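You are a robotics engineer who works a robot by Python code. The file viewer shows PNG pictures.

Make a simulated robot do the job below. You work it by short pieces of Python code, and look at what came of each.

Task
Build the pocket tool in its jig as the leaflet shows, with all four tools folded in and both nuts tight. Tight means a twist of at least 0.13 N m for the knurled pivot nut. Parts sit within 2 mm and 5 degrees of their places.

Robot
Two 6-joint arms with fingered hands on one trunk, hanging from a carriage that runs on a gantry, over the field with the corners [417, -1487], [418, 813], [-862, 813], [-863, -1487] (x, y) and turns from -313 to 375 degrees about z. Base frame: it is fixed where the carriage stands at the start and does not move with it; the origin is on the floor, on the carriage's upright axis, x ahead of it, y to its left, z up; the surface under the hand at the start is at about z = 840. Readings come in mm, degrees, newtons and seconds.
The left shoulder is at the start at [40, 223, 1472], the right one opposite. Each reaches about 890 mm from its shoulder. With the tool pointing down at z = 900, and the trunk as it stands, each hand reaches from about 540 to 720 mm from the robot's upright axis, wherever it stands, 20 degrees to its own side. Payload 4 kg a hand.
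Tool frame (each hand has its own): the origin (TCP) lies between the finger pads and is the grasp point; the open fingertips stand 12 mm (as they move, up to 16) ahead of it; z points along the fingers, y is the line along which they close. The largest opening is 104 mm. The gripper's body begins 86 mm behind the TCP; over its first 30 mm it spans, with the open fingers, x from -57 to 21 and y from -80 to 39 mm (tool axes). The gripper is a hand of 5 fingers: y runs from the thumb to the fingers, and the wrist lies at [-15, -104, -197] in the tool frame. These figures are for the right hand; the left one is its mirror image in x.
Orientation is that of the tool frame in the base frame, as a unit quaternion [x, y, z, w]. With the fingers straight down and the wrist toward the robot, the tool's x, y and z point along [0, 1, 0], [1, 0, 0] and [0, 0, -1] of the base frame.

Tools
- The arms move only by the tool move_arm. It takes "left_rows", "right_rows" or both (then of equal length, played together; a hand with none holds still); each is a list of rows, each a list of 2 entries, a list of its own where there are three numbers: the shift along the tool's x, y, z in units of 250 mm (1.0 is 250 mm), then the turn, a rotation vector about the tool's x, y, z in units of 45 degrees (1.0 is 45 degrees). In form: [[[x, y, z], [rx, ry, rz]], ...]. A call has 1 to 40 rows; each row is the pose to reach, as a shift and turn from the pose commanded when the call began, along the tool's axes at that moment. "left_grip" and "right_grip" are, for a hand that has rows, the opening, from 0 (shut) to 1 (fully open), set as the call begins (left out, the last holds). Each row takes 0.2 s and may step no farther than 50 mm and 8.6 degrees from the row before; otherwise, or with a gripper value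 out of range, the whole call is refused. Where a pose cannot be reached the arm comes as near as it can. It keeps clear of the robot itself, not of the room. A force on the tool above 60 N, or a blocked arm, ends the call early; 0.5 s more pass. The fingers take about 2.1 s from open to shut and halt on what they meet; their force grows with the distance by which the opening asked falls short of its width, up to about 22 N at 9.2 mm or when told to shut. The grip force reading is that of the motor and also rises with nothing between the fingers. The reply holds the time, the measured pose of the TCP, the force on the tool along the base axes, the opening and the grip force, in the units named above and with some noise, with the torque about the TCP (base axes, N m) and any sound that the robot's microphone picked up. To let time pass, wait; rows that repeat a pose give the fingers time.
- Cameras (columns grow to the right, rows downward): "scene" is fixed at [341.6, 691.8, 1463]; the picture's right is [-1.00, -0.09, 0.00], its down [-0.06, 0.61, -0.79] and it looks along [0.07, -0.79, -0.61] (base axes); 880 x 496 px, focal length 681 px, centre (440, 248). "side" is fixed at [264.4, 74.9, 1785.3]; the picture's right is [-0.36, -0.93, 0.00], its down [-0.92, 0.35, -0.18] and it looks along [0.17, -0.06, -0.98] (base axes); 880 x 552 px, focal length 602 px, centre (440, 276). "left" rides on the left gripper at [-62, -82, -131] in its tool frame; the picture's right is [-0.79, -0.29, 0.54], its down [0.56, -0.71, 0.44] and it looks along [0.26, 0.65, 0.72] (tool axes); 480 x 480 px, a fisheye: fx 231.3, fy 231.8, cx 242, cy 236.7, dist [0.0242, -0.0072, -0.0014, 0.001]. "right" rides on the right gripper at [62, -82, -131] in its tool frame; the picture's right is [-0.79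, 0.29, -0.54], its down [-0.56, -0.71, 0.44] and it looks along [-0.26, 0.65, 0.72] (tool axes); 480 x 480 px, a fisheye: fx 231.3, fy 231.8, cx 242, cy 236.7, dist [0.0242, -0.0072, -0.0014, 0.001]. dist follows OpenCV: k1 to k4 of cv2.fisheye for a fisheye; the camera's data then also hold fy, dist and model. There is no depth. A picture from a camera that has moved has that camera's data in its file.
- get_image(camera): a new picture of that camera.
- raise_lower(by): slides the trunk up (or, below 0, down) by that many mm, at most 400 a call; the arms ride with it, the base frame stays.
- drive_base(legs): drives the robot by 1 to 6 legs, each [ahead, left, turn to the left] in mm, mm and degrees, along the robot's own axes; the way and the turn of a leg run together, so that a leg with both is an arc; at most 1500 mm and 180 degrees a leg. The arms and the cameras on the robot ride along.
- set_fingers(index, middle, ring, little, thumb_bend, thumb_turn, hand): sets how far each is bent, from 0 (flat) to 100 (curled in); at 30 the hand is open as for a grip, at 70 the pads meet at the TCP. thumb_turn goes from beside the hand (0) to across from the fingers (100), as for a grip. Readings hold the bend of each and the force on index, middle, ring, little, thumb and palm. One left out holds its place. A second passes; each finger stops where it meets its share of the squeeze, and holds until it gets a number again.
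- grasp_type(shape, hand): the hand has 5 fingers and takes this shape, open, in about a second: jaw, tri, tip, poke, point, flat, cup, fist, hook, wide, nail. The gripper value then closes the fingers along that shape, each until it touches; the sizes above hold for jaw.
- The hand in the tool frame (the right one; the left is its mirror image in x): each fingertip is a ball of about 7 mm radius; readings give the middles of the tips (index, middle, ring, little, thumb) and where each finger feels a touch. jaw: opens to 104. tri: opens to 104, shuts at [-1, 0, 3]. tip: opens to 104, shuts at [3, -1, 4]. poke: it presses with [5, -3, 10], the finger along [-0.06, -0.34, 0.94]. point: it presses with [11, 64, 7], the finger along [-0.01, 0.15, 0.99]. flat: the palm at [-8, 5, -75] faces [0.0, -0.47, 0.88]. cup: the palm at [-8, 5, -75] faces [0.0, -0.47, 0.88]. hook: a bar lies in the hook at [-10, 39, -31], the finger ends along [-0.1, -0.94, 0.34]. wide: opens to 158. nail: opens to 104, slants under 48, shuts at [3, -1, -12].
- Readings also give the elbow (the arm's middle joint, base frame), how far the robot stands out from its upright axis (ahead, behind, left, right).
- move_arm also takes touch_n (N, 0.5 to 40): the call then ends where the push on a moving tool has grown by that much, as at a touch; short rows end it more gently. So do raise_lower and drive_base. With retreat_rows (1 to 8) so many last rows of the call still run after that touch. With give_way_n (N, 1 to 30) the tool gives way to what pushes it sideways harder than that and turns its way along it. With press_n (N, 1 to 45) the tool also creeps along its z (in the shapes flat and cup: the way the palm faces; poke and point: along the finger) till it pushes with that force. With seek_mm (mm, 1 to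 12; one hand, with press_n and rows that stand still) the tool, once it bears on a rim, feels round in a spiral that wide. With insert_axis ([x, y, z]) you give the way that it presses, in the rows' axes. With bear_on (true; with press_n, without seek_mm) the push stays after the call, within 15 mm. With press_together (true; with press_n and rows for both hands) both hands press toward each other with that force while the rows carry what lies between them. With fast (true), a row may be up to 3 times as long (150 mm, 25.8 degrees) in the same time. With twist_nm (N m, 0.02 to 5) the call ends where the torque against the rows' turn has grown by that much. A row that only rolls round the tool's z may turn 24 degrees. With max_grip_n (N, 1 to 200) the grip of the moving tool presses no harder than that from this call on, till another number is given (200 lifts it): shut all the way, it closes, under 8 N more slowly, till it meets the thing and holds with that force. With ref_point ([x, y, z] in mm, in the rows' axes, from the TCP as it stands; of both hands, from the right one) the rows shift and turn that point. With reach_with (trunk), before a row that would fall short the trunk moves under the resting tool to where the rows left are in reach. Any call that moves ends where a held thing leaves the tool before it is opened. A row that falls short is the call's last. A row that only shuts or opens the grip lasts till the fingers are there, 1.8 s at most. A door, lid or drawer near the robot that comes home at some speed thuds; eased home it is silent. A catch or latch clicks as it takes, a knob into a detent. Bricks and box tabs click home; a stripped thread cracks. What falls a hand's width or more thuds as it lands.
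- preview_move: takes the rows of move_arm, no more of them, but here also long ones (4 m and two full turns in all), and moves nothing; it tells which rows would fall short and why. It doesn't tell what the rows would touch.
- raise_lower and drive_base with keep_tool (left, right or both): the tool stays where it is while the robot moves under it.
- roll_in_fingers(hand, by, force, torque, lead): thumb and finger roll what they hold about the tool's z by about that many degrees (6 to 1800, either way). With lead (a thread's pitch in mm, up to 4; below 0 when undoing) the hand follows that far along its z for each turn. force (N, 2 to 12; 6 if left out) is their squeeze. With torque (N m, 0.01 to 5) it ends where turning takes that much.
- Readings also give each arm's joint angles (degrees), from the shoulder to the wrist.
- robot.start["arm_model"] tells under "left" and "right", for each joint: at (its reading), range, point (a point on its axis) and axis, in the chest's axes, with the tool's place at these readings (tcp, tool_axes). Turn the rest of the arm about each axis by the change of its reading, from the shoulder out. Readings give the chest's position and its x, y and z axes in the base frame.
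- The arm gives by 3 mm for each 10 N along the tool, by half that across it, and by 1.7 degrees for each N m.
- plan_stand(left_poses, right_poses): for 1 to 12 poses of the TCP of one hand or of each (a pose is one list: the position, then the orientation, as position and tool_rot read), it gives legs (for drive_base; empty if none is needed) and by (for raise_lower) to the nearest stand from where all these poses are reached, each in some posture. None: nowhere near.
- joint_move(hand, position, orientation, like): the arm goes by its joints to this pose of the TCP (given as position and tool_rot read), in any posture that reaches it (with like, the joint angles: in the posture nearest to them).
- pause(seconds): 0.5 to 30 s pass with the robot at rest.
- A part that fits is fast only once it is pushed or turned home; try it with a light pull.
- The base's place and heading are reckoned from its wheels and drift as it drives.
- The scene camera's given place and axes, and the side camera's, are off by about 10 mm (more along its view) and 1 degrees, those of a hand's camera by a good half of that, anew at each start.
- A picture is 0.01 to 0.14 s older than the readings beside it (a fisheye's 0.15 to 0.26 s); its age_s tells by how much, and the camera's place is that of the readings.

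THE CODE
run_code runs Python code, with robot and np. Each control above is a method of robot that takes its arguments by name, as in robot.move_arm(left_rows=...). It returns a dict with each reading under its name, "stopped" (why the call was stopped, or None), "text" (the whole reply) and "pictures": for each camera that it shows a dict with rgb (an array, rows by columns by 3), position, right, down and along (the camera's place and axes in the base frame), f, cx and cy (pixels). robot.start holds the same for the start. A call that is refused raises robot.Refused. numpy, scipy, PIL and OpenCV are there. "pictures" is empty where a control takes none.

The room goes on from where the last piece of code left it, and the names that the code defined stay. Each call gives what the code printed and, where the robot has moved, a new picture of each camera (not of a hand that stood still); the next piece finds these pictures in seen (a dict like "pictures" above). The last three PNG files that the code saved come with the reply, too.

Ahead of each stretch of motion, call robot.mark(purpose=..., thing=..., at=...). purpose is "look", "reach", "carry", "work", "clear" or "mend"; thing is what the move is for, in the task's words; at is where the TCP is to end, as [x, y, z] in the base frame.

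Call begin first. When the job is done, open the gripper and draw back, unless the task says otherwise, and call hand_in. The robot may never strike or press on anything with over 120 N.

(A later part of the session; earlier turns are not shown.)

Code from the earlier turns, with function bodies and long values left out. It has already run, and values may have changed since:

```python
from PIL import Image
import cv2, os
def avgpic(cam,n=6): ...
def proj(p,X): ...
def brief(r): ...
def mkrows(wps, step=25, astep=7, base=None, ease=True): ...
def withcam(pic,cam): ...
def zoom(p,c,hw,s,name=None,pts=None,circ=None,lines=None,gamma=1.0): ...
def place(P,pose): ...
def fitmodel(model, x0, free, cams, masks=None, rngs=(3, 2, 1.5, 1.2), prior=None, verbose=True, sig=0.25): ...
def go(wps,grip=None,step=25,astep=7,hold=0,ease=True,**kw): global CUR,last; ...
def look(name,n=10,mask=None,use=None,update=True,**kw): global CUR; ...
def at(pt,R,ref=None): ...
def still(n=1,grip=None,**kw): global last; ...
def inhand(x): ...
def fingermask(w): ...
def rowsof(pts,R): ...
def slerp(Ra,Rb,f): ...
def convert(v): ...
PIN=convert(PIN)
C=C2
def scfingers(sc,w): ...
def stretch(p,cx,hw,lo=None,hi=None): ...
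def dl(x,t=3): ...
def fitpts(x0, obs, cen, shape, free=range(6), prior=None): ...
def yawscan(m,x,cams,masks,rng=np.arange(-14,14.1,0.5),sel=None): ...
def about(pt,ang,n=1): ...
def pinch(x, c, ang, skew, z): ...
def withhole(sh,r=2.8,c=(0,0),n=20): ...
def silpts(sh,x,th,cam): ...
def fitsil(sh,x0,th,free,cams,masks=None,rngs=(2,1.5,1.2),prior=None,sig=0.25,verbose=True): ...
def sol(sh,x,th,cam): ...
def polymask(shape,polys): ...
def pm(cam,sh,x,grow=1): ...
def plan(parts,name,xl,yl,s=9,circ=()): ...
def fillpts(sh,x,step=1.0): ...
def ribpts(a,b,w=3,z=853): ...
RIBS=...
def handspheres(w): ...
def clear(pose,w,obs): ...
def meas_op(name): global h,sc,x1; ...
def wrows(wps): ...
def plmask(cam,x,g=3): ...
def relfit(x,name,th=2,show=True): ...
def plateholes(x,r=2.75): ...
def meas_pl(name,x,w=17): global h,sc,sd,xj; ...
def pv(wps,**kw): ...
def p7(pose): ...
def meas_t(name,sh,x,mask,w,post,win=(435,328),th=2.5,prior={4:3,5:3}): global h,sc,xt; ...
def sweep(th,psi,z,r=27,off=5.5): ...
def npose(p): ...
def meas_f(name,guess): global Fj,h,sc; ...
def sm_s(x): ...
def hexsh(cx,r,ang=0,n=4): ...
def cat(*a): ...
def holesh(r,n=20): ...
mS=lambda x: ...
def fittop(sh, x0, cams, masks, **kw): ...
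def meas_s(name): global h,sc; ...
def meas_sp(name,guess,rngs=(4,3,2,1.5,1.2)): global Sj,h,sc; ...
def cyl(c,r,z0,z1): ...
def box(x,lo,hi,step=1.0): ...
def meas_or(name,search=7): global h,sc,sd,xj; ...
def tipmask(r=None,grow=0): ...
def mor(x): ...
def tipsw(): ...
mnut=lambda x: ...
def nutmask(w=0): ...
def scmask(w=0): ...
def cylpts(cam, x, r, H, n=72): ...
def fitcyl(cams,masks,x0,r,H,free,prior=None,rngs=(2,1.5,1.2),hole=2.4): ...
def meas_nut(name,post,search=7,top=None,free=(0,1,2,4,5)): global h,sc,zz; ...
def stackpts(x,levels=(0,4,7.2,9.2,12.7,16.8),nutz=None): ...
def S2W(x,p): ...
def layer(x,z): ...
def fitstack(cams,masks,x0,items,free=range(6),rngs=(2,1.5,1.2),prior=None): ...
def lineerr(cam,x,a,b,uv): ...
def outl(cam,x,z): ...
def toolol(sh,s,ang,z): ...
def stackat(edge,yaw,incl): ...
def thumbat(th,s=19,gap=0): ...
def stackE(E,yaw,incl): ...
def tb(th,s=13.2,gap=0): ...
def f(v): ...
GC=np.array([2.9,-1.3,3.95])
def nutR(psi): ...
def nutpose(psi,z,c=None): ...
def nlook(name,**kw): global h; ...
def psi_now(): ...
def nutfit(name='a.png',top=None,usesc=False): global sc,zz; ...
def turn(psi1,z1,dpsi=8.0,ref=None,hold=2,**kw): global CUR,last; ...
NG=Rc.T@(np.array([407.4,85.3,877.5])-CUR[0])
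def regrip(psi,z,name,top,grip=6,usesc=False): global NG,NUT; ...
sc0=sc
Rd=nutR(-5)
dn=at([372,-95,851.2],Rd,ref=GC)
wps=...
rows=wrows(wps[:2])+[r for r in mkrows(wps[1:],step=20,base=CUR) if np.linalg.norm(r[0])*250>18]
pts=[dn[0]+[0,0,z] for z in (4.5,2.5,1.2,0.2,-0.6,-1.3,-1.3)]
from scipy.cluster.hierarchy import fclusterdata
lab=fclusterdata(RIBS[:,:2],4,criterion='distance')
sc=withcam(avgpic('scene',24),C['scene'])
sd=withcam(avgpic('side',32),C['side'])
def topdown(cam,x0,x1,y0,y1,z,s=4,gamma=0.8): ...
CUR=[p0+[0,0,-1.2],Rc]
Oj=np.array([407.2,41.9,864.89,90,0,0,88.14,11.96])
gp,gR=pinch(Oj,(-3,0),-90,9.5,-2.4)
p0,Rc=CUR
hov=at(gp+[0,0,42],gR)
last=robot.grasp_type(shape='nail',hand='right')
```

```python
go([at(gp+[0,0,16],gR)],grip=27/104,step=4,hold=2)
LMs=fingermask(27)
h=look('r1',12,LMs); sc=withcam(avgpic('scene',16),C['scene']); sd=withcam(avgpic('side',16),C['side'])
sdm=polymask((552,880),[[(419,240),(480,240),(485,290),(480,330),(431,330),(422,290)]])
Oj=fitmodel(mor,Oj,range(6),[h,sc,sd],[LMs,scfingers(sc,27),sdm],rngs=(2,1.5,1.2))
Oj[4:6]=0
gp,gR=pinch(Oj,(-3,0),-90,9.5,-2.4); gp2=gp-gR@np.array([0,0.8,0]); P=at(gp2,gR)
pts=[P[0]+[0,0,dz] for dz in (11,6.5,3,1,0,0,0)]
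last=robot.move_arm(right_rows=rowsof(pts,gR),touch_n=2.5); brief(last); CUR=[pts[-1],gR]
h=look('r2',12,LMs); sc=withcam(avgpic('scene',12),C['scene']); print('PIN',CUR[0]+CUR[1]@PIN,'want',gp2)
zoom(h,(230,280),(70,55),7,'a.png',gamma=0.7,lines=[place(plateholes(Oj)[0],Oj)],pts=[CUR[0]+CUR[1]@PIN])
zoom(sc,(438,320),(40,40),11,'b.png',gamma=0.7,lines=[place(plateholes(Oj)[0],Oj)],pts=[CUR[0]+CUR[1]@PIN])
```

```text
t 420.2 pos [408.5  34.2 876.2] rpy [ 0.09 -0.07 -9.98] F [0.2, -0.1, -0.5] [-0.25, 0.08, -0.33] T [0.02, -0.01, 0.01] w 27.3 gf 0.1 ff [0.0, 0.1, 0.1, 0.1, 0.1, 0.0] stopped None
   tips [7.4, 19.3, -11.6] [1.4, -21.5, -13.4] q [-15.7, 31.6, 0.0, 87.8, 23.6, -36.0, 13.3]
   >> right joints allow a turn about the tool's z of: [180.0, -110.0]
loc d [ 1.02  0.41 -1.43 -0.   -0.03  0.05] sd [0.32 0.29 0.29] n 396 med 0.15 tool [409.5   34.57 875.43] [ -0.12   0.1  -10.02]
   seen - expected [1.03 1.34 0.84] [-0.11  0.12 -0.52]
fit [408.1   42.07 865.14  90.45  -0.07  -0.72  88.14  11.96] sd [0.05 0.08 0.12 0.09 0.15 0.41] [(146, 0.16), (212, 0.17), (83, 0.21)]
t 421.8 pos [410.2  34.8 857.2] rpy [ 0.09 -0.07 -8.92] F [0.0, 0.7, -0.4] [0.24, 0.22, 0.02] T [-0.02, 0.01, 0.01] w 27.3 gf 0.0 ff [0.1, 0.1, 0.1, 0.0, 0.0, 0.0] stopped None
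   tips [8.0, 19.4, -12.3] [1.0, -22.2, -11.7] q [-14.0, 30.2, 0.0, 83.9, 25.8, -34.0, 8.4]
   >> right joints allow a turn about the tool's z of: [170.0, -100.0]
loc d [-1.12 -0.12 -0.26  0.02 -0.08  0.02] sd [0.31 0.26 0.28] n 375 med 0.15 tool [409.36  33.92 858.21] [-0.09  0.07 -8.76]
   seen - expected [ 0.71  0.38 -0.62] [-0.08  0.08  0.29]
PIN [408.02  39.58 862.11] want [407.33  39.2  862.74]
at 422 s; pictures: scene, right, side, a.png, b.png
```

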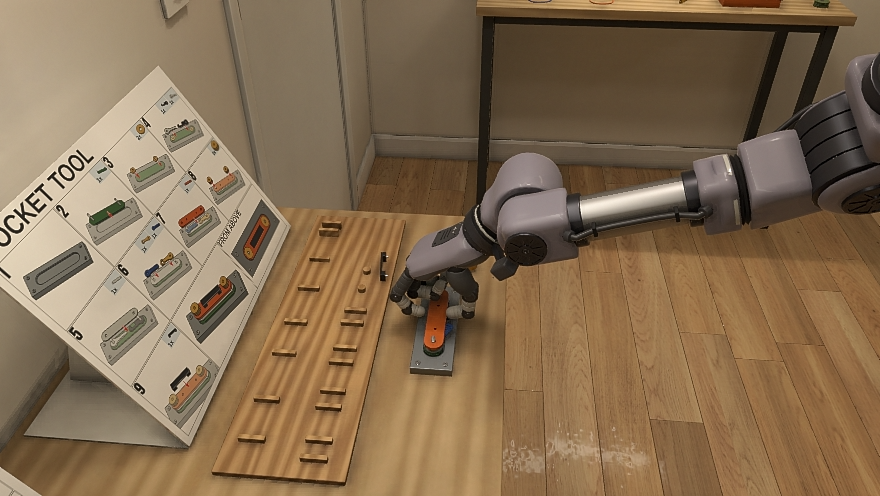

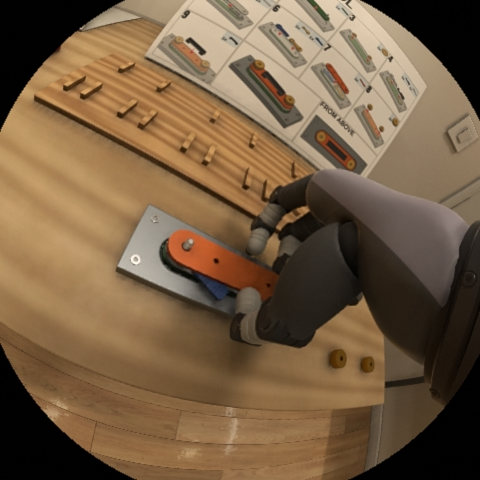

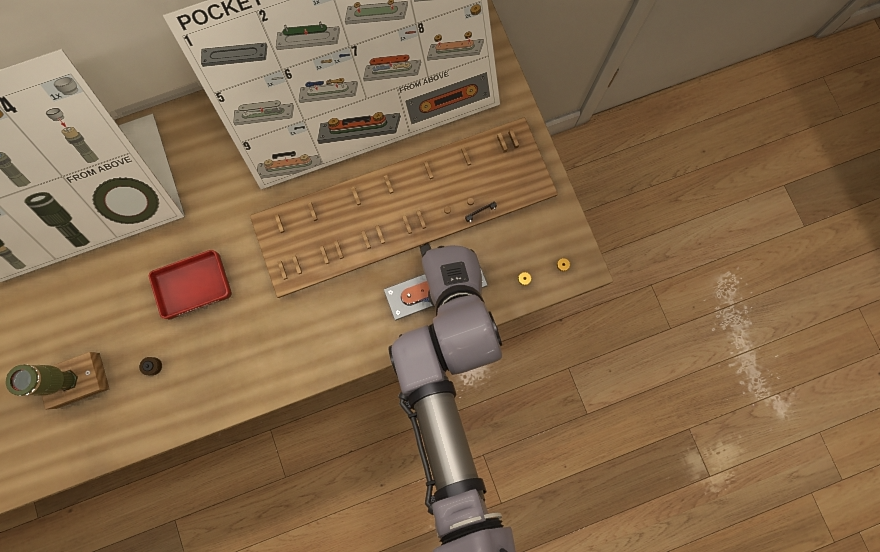

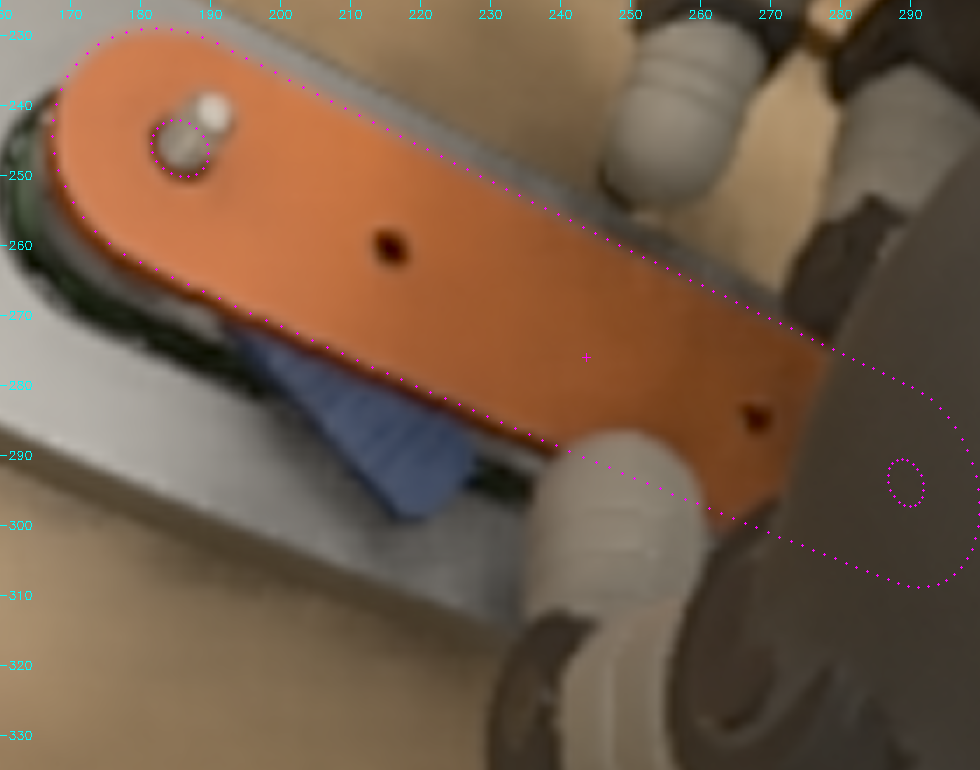

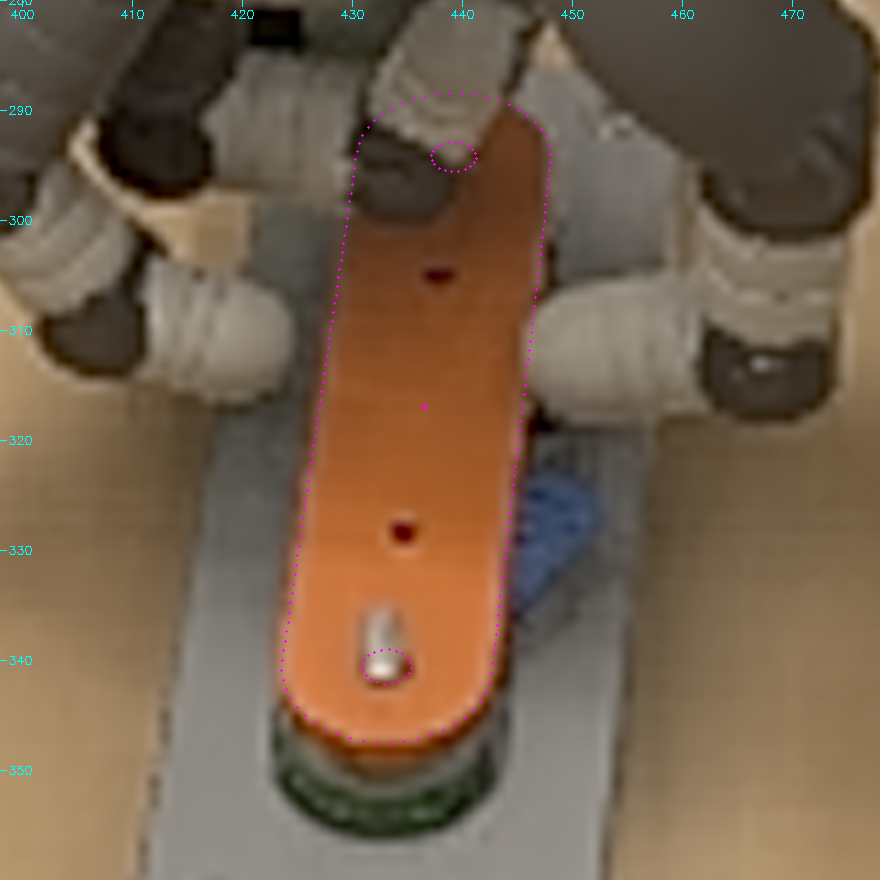

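```python
p0,Rc=CUR
last=robot.move_arm(right_rows=rowsof([p0+[-0.6,0,0.2]],Rc)); CUR=[p0+[-0.6,0,0.2],Rc]
still(4,grip=0.0,max_grip_n=7)
LMo=fingermask(17)|plmask(h,Oj,3)
h=look('r3',12,fingermask(17)); sc=withcam(avgpic('scene',12),C['scene'])
x=fitmodel(mor,Oj,[0,1,2,3],[h,sc],[fingermask(17),scfingers(sc,17)],rngs=(2,1.5,1.2))
IHo=inhand(x); ORh=x.copy(); IH=IHo
p0,Rc=CUR
pts=[p0+[0,0,z] for z in (1,2.5,4,6,8.5,12,16,16,16)]
last=robot.move_arm(right_rows=rowsof(pts,Rc),touch_n=3); brief(last); CUR=[pts[-1],Rc]
sc=withcam(avgpic('scene',12),C['scene'])
zoom(sc,(438,320),(36,40),11,'b.png',gamma=0.7)
```

```text
t 424.2 pos [404.9  34.3 857.8] rpy [-0.09  0.07 -8.92] F [-3.0, 0.0, 2.0] [-0.98, 0.26, 0.85] T [-0.01, -0.05, 0.01] w 4.7 gf 7.2 ff [0.0, 0.1, 0.0, 0.0, 0.1, 0.0] stopped stopped in row 4 (right hand): the held thing left the tool; the commanded pose is now the measured one
   tips [6.2, 3.4, -15.4] [-0.3, -12.0, -14.9] q [-14.6, 30.4, 0.0, 84.3, 25.8, -33.8, 8.8]
   >> right joints allow a turn about the tool's z of: [170.0, -100.0]
   >> stopped in row 4 (right hand): the held thing left the tool; the commanded pose is now the measured one
   touch None
loc d [ 0.82  0.71 -0.24 -0.02 -0.12  0.11] sd [0.34 0.27 0.33] n 365 med 0.28 tool [404.02  33.37 858.82] [-0.26  0.21 -8.74]
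   seen - expected [-4.74 -0.55  0.41] [-0.14  0.16  0.02]
fit [409.59  41.17 864.46  90.6    0.     0.    88.14  11.96] sd [0.09 0.13 0.16 0.16] [(76, 0.43), (155, 0.28)]
t 430.6 pos [409.2  34.2 860.5] rpy [ 0.07  0.09 -8.76] F [0.0, 0.8, 2.8]  T [0.04, 0.02, 0.0] w 0.0 gf 6.9 ff [0.0, 0.0, 0.0, 0.0, 0.1, 0.0] stopped stopped in row 1 (right hand): the force on the tool changed by as much as was asked; the commanded pose now lies on the row's line, as far along as the tool got
   tips [5.7, 3.1, -12.3] [-2.3, -4.6, -12.9] q [-14.5, 30.5, 0.0, 84.5, 25.8, -33.9, 8.8]
   >> right joints allow a turn about the tool's z of: [170.0, -100.0]
   >> stopped in row 1 (right hand): the force on the tool changed by as much as was asked; the commanded pose now lies on the row's line, as far along as the tool got
at 432 s; pictures: scene, right, side, b.png
```

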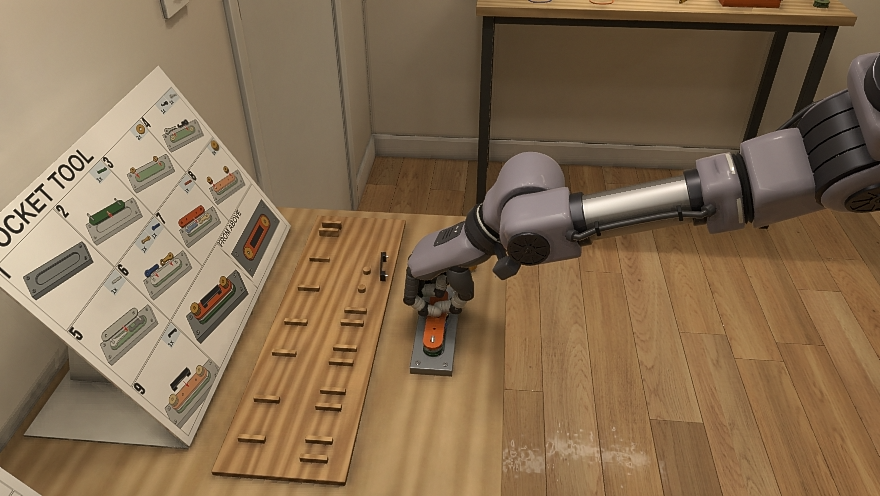

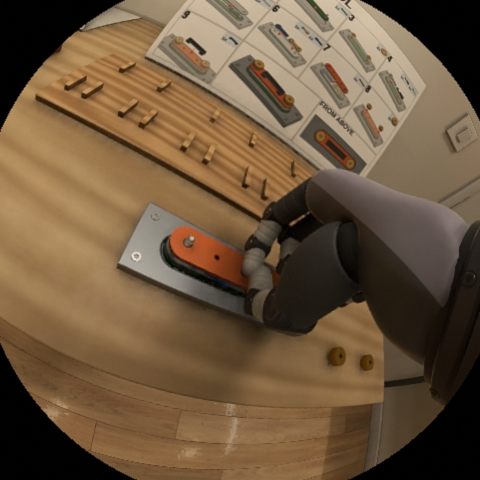

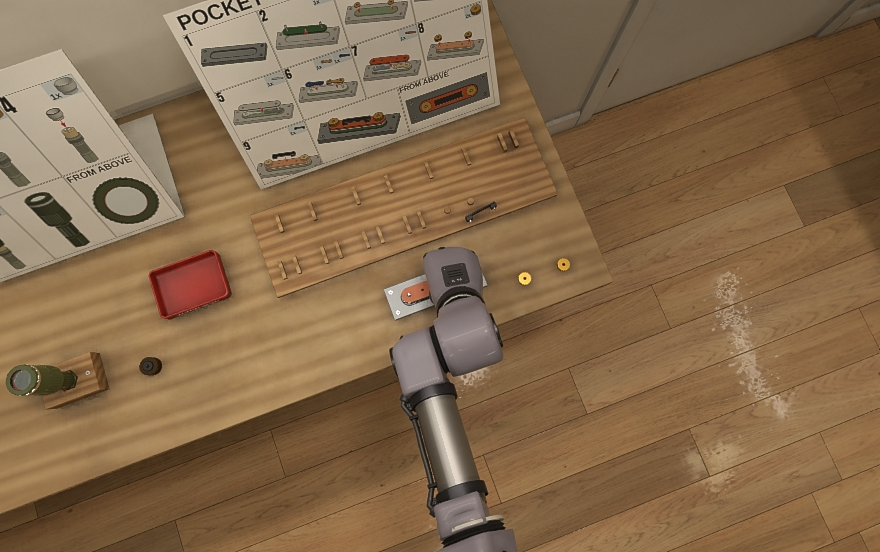

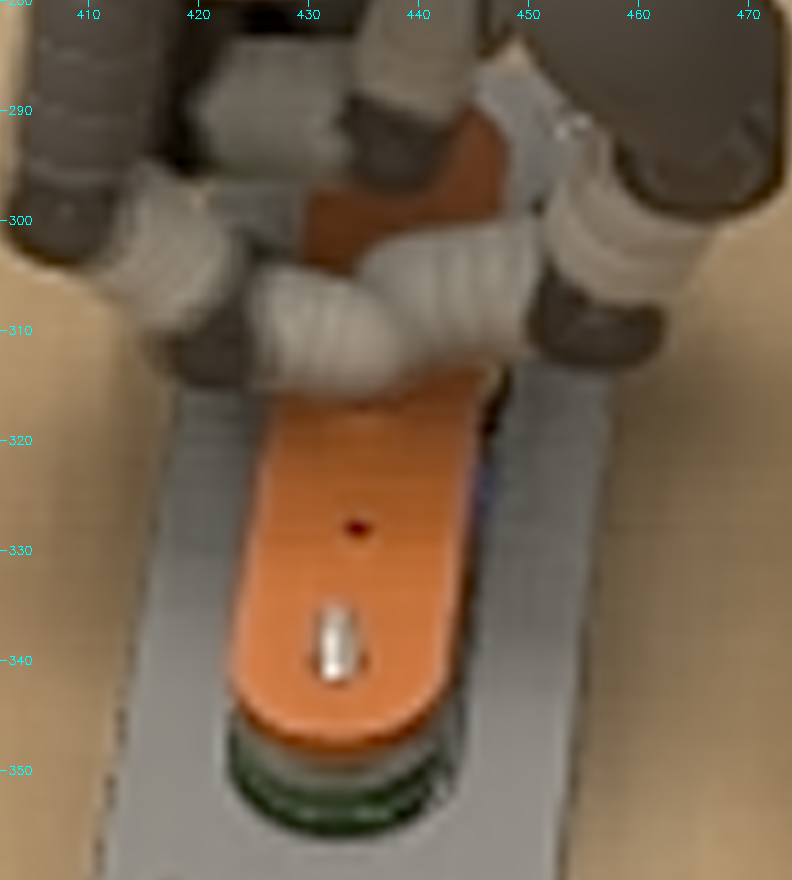

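```python
Rc=CUR[1]; p0=np.array([408.3,33.4,861.3]); CUR=[p0,Rc]
pts=[p0+[0,0,z] for z in (2,5,9,12)]
last=robot.move_arm(right_rows=rowsof(pts,Rc)); brief(last); CUR=[pts[-1],Rc]
still(3,grip=27/104)
h=look('r4',16,LMs,search=8); sc=withcam(avgpic('scene',16),C['scene']); sd=withcam(avgpic('side',16),C['side'])
Oj=fitmodel(mor,Oj,range(6),[h,sc,sd],[LMs,scfingers(sc,27),sdm],rngs=(3,2,1.5,1.2))
print('PIN',CUR[0]+CUR[1]@PIN)
zoom(h,(220,280),(70,55),7,'a.png',gamma=0.6,lines=[place(plateholes(Oj)[0],Oj)],pts=[CUR[0]+CUR[1]@PIN])
zoom(sc,(438,320),(40,40),11,'b.png',gamma=0.7,lines=[place(plateholes(Oj)[0],Oj)],pts=[CUR[0]+CUR[1]@PIN])
```

```text
t 435.6 pos [407.7  34.7 871.8] rpy [ 0.    0.   -8.76] F [0.7, 0.0, -0.2]  T [0.05, -0.01, -0.01] w 0.0 gf 7.3 ff [0.1, 0.1, 0.0, 0.0, 0.1, 0.1] stopped None
   tips [6.7, 1.8, -12.2] [-1.1, -3.5, -12.7] q [-15.8, 31.8, 0.0, 87.3, 25.3, -35.2, 11.0]
   >> right joints allow a turn about the tool's z of: [180.0, -110.0]
t 437.0 pos [407.5  34.6 871.5] rpy [ 0.    0.   -8.76] F [0.3, -0.3, 0.4] [0.05, 0.0, 0.05] T [0.01, -0.01, -0.02] w 26.5 gf 0.0 ff [0.0, 0.1, 0.1, 0.0, 0.1, 0.1] stopped None
   tips [8.0, 20.3, -11.2] [0.6, -21.0, -13.5] q [-15.8, 31.8, 0.0, 87.2, 25.3, -35.2, 11.0]
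   >> right joints allow a turn about the tool's z of: [180.0, -110.0]
   touch None
loc d [ 0.83 -0.36  0.52  0.04 -0.09  0.05] sd [0.34 0.29 0.3 ] n 389 med 0.16 tool [406.58  33.78 871.62] [-0.06  0.12 -8.8 ]
   seen - expected [-1.72  0.38 -1.68] [ 0.18 -0.12 -0.06]
fit [408.18  41.01 864.98  89.83   0.12  -0.71  88.14  11.96] sd [0.06 0.08 0.12 0.09 0.15 0.37] [(159, 0.12), (198, 0.2), (78, 0.2)]
PIN [405.25  39.44 875.53]
at 437 s; pictures: scene, right, side, a.png, b.png
```

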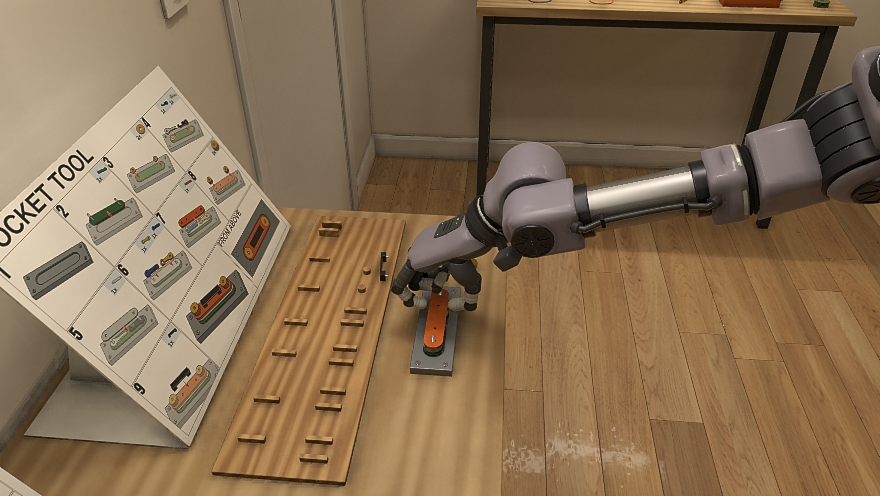

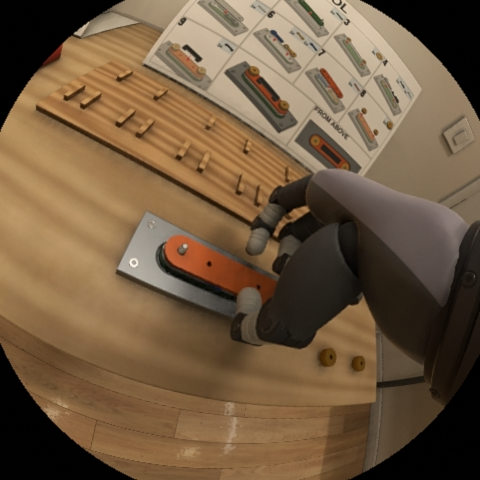

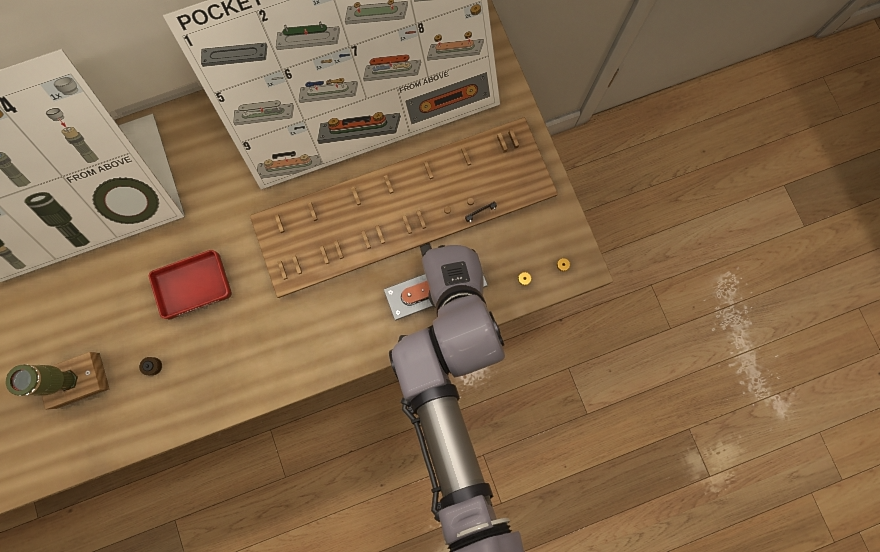

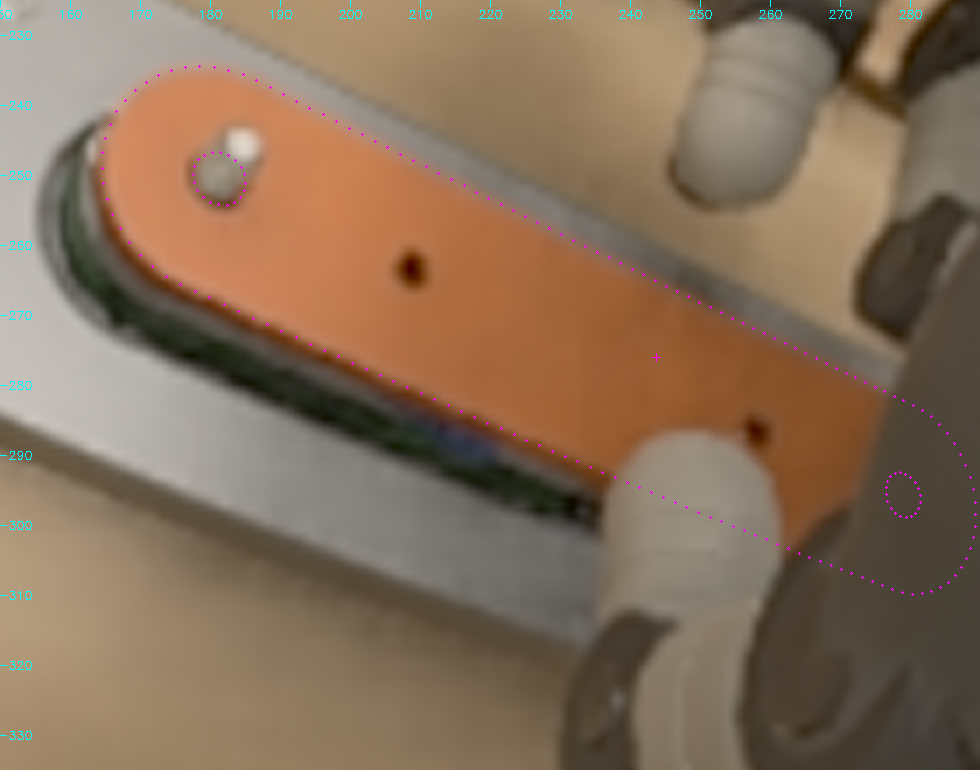

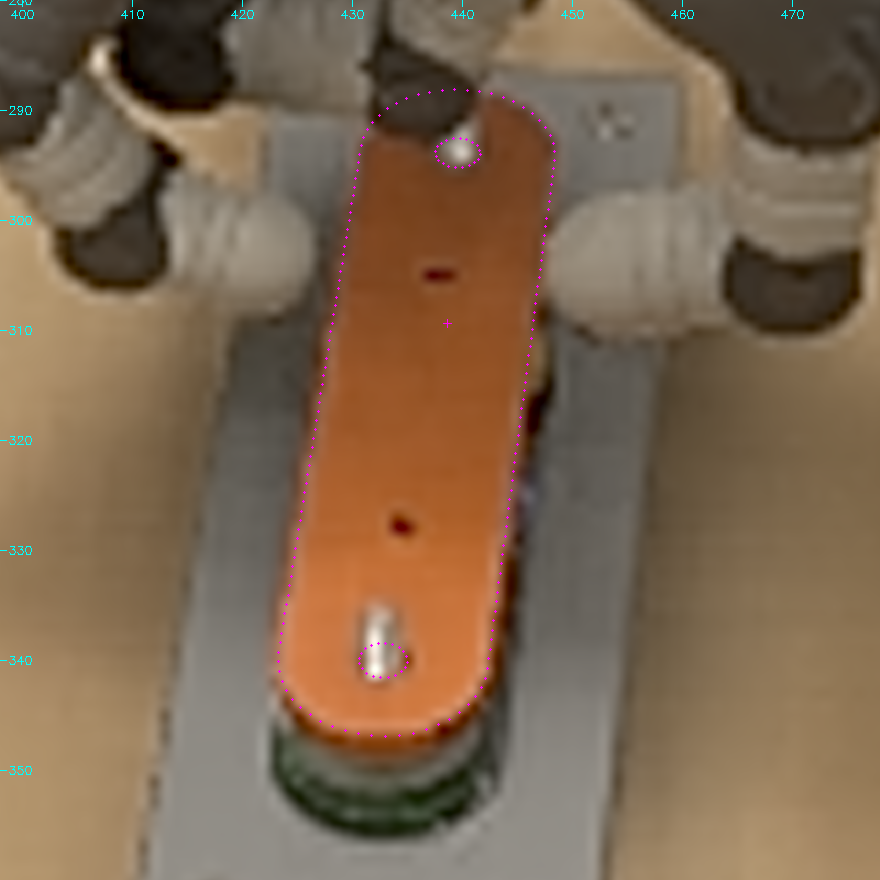

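```python
Oj[4:6]=0; Oj[2]=864.95
gp,gR=pinch(Oj,(-1,0),-90,9.5,-3.7); gp2=gp-gR@np.array([0,2.0,0]); P=at(gp2,gR)
pts=[P[0]+[0,0,dz] for dz in (10,6,3,1,0,0,0)]
last=robot.move_arm(right_rows=rowsof(pts,gR),touch_n=2.0); brief(last); CUR=[pts[-1],gR]
h=look('r5',12,LMs); sc=withcam(avgpic('scene',12),C['scene']); print('PIN',CUR[0]+CUR[1]@PIN,'want',gp2)
x=fitmodel(mor,Oj,range(6),[h,sc],[LMs,scfingers(sc,27)],rngs=(2,1.5,1.2))
zoom(h,(230,280),(70,55),7,'a.png',gamma=0.7,lines=[place(plateholes(Oj)[0],Oj)],pts=[CUR[0]+CUR[1]@PIN])
zoom(sc,(437,314),(30,18),16,'b.png',gamma=0.7,lines=[place(plateholes(Oj)[0],Oj),place(plateholes(Oj)[0],Oj+[0,0,4.3,0,0,0,0,0])[::4]],pts=[CUR[0]+CUR[1]@PIN])
```

```text
t 438.6 pos [409.3  36.2 857.9] rpy [ 0.07  0.09 -9.82] F [0.1, 0.1, -0.7] [-0.47, -0.01, -0.22] T [-0.01, 0.01, -0.01] w 26.5 gf 0.1 ff [0.1, 0.1, 0.0, 0.1, 0.0, 0.1] stopped None
   tips [8.0, 20.3, -11.2] [0.3, -21.5, -12.9] q [-14.2, 29.9, 0.0, 84.0, 24.4, -33.8, 10.2]
   >> right joints allow a turn about the tool's z of: [170.0, -100.0]
loc d [-1.25 -0.01 -0.52  0.   -0.06  0.04] sd [0.3  0.25 0.28] n 373 med 0.13 tool [407.65  34.35 857.42] [-0.12  0.08 -9.79]
   seen - expected [ 0.19 -0.32  0.08] [-0.11  0.1  -0.12]
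PIN [406.41  40.03 861.32] want [406.2   40.34 861.25]
fit [408.07  41.16 865.26  89.8   -0.23  -0.59  88.14  11.96] sd [0.07 0.09 0.14 0.12 0.2  0.36] [(134, 0.17), (171, 0.22)]
at 439 s; pictures: scene, right, side, a.png, b.png
```

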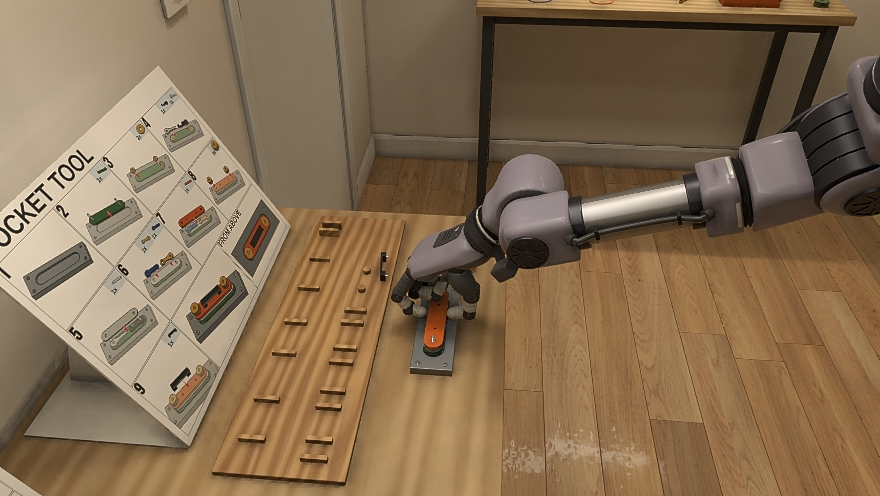

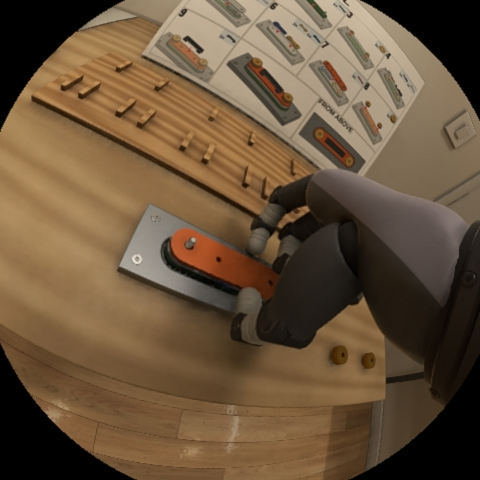

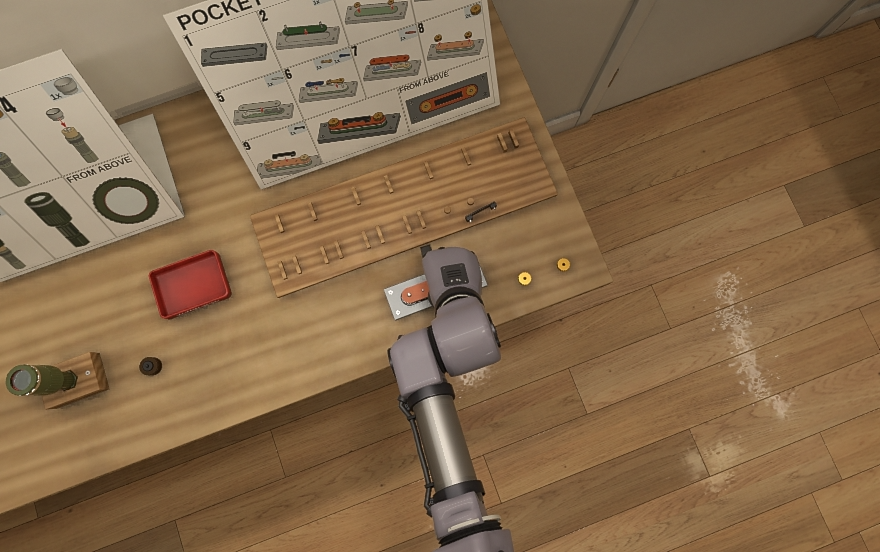

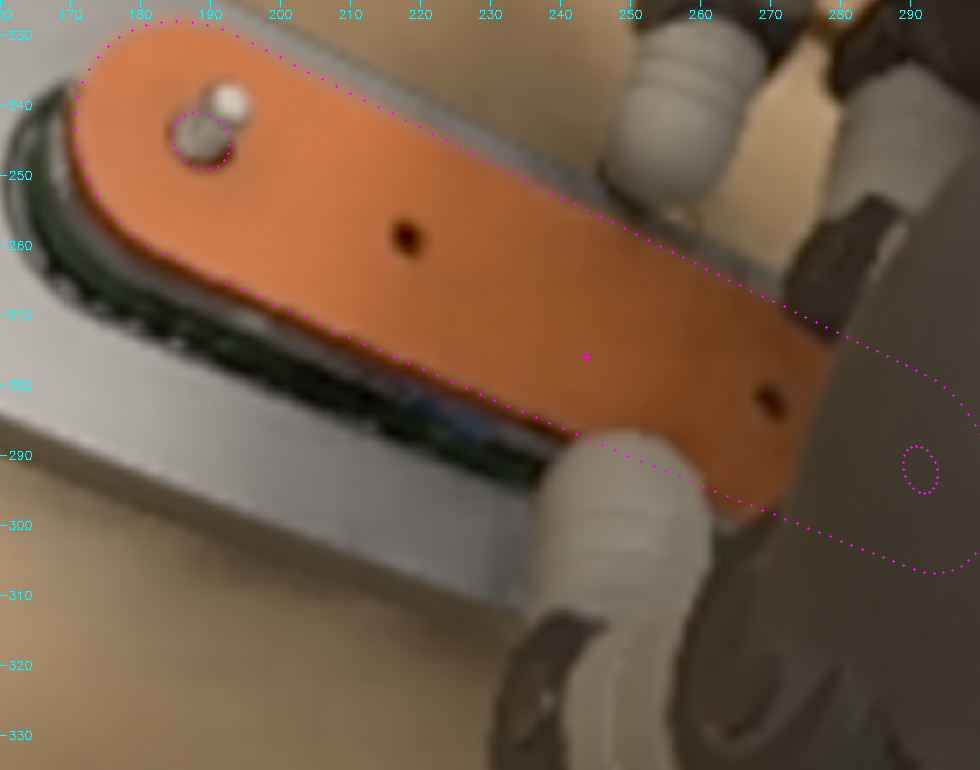

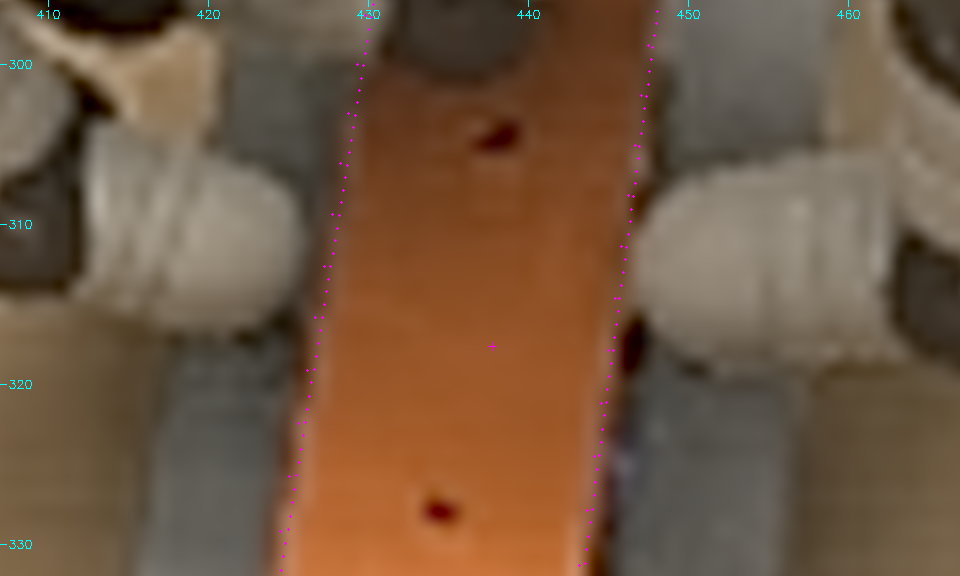

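```python
still(4,grip=0.0,max_grip_n=6)
if last['stopped'] is not None or last['right_grip_width']<14:
    still(2,grip=27/104); print('REOPENED')
h=look('r6',12,fingermask(17)); sc=withcam(avgpic('scene',12),C['scene']); print('PIN',CUR[0]+CUR[1]@PIN)
x=fitmodel(mor,Oj,range(6),[h,sc],[fingermask(17),scfingers(sc,17)],rngs=(2,1.5,1.2))
zoom(h,(230,280),(70,55),7,'a.png',gamma=0.7,lines=[place(plateholes(x)[0],x)],pts=[CUR[0]+CUR[1]@PIN])
zoom(sc,(438,320),(36,40),11,'b.png',gamma=0.7)
```

```text
t 440.5 pos [404.6  35.4 857.3] rpy [-0.09  0.07 -9.66] F [-5.5, 0.6, 5.0] [-1.32, 0.07, 2.0] T [0.02, -0.03, -0.01] w 6.2 gf 5.7 ff [0.1, 0.0, 0.0, 0.0, 3.1, 0.0] stopped None
   tips [6.0, 3.8, -14.0] [0.1, -12.6, -14.4] q [-14.5, 30.0, 0.0, 84.2, 24.4, -33.9, 10.4]
   >> right joints allow a turn about the tool's z of: [170.0, -100.0]
   touch [None, None, None, None, [-0.2, -7.8, -6.9]]
t 441.8 pos [408.8  34.1 856.2] rpy [-0.09  0.07 -9.66] F [0.2, 0.0, 0.6] [-2.04, -0.2, 1.65] T [-0.01, 0.03, -0.03] w 27.2 gf 0.0 ff [0.0, 0.0, 0.0, 0.1, 0.1, 0.0] stopped None
   tips [8.3, 20.1, -12.6] [0.6, -21.4, -13.6] q [-14.2, 29.9, 0.0, 83.9, 24.4, -33.9, 10.1]
   >> right joints allow a turn about the tool's z of: [170.0, -100.0]
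   touch None
REOPENED
loc d [-1.17 -0.01 -0.53  0.   -0.06  0.06] sd [0.3  0.26 0.28] n 365 med 0.13 tool [407.81  34.15 857.36] [-0.14  0.1  -9.79]
   seen - expected [ 0.16 -0.2  -0.06] [-0.01  0.02  0.  ]
PIN [406.58  39.83 861.26]
fit [408.97  42.29 864.86  90.32   0.24  -0.71  88.14  11.96] sd [0.08 0.08 0.13 0.13 0.18 0.37] [(128, 0.14), (148, 0.17)]
at 442 s; pictures: scene, side, a.png, b.png
```

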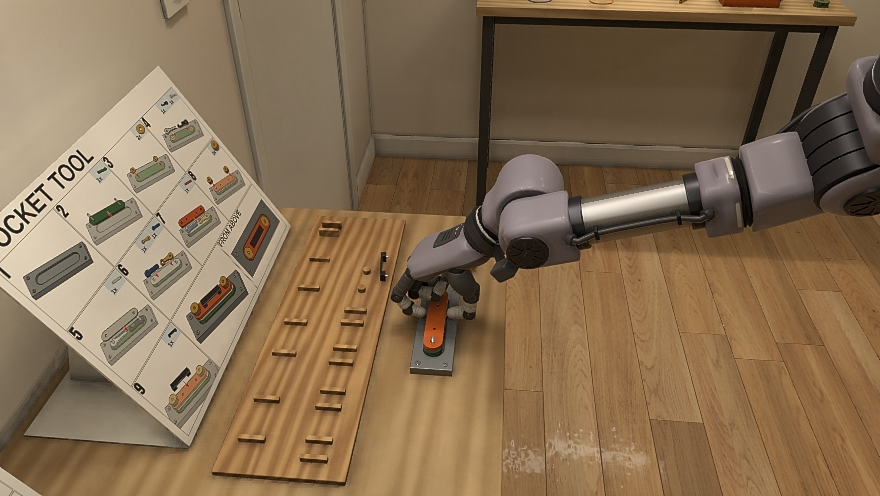

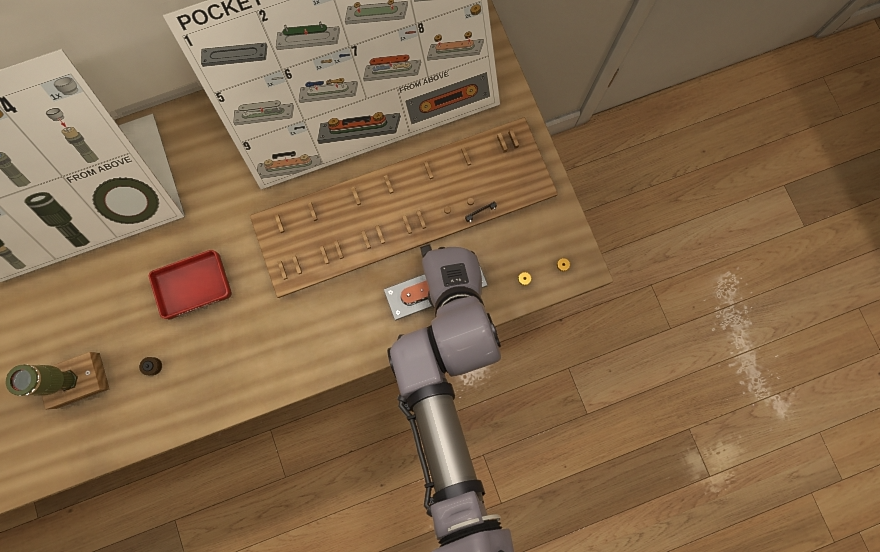

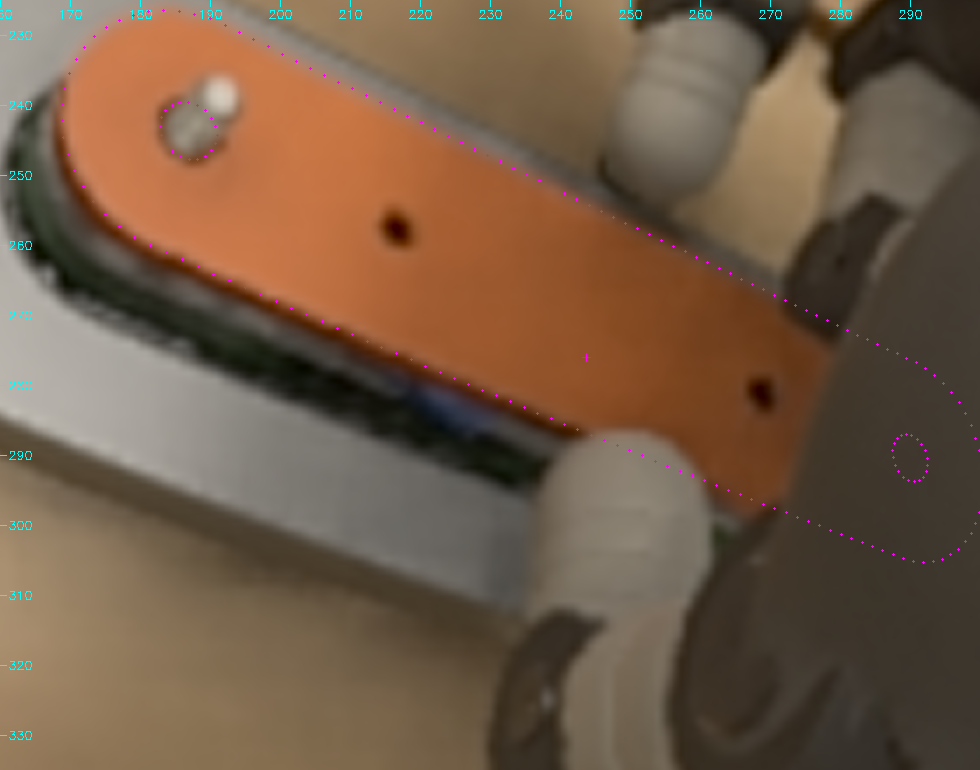

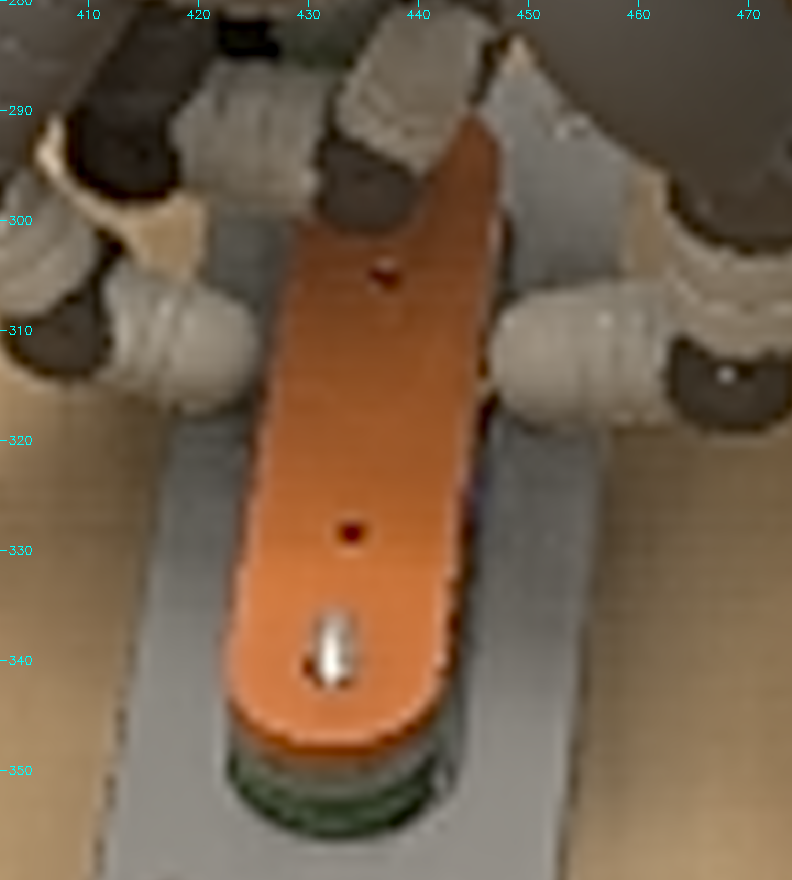

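```python
Oj=x.copy(); Oj[4:6]=0
p0,Rc=CUR
gp,gR=pinch(Oj,(-2,0),-90,9.5,-5.6); gp2=gp-gR@np.array([0,1.9,0]); P=at(gp2,gR)
last=robot.move_arm(right_rows=rowsof([P[0]+[0,0,0.8],P[0],P[0],P[0]],gR),touch_n=2.0); brief(last); CUR=[P[0],gR]
still(3,grip=20/104,max_grip_n=6)
h=look('r7',16,fingermask(19)); sc=withcam(avgpic('scene',24),C['scene']); print('PIN',CUR[0]+CUR[1]@PIN,'want',gp2)
x=fitmodel(mor,Oj,range(6),[h,sc],[fingermask(19),scfingers(sc,19)],rngs=(2,1.5,1.2))
Image.fromarray(np.hstack([zoom(c_,(252,265),(24,32),14,None,gamma=0.55) for c_ in (C['o3'],h)])).save('a.png')
zoom(sc,(437,314),(30,18),16,'b.png',gamma=0.6)
```

```text
t 442.8 pos [408.7  35.1 856.1] rpy [ 0.07  0.09 -9.33] F [0.0, 0.1, -0.5] [-0.29, -0.02, -0.04] T [0.01, -0.04, -0.03] w 27.1 gf 0.0 ff [0.0, 0.0, 0.0, 0.0, 0.0, 0.1] stopped None
   tips [8.3, 20.1, -12.6] [0.6, -21.4, -13.6] q [-13.9, 29.7, 0.0, 83.6, 24.9, -33.8, 9.0]
   >> right joints allow a turn about the tool's z of: [160.0, -100.0]
t 444.9 pos [409.4  35.9 856.8] rpy [-0.09  0.07 -9.24] F [-0.2, 0.6, 1.4] [0.18, -0.26, 1.59] T [0.03, 0.02, -0.02] w 19.6 gf 0.5 ff [0.0, 0.0, 0.0, 0.0, 0.1, 0.0] stopped None
   tips [7.2, 15.8, -12.0] [0.3, -18.3, -14.3] q [-13.9, 29.7, 0.0, 83.7, 24.9, -33.8, 9.1]
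   >> right joints allow a turn about the tool's z of: [160.0, -100.0]
   touch None
loc d [-0.16 -0.03  0.31 -0.01 -0.1   0.06] sd [0.31 0.26 0.28] n 361 med 0.15 tool [408.78  35.16 856.1 ] [-0.07 -0.07 -9.25]
   seen - expected [0.37 0.24 0.75] [-0.08 -0.06 -0.08]
PIN [407.48  40.84 859.99] want [407.1   40.59 859.26]
fit [408.73  42.34 864.59  90.53   0.01  -0.91  88.14  11.96] sd [0.08 0.08 0.14 0.14 0.2  0.36] [(120, 0.11), (151, 0.2)]
at 450 s; pictures: scene, right, side, a.png, b.png
```

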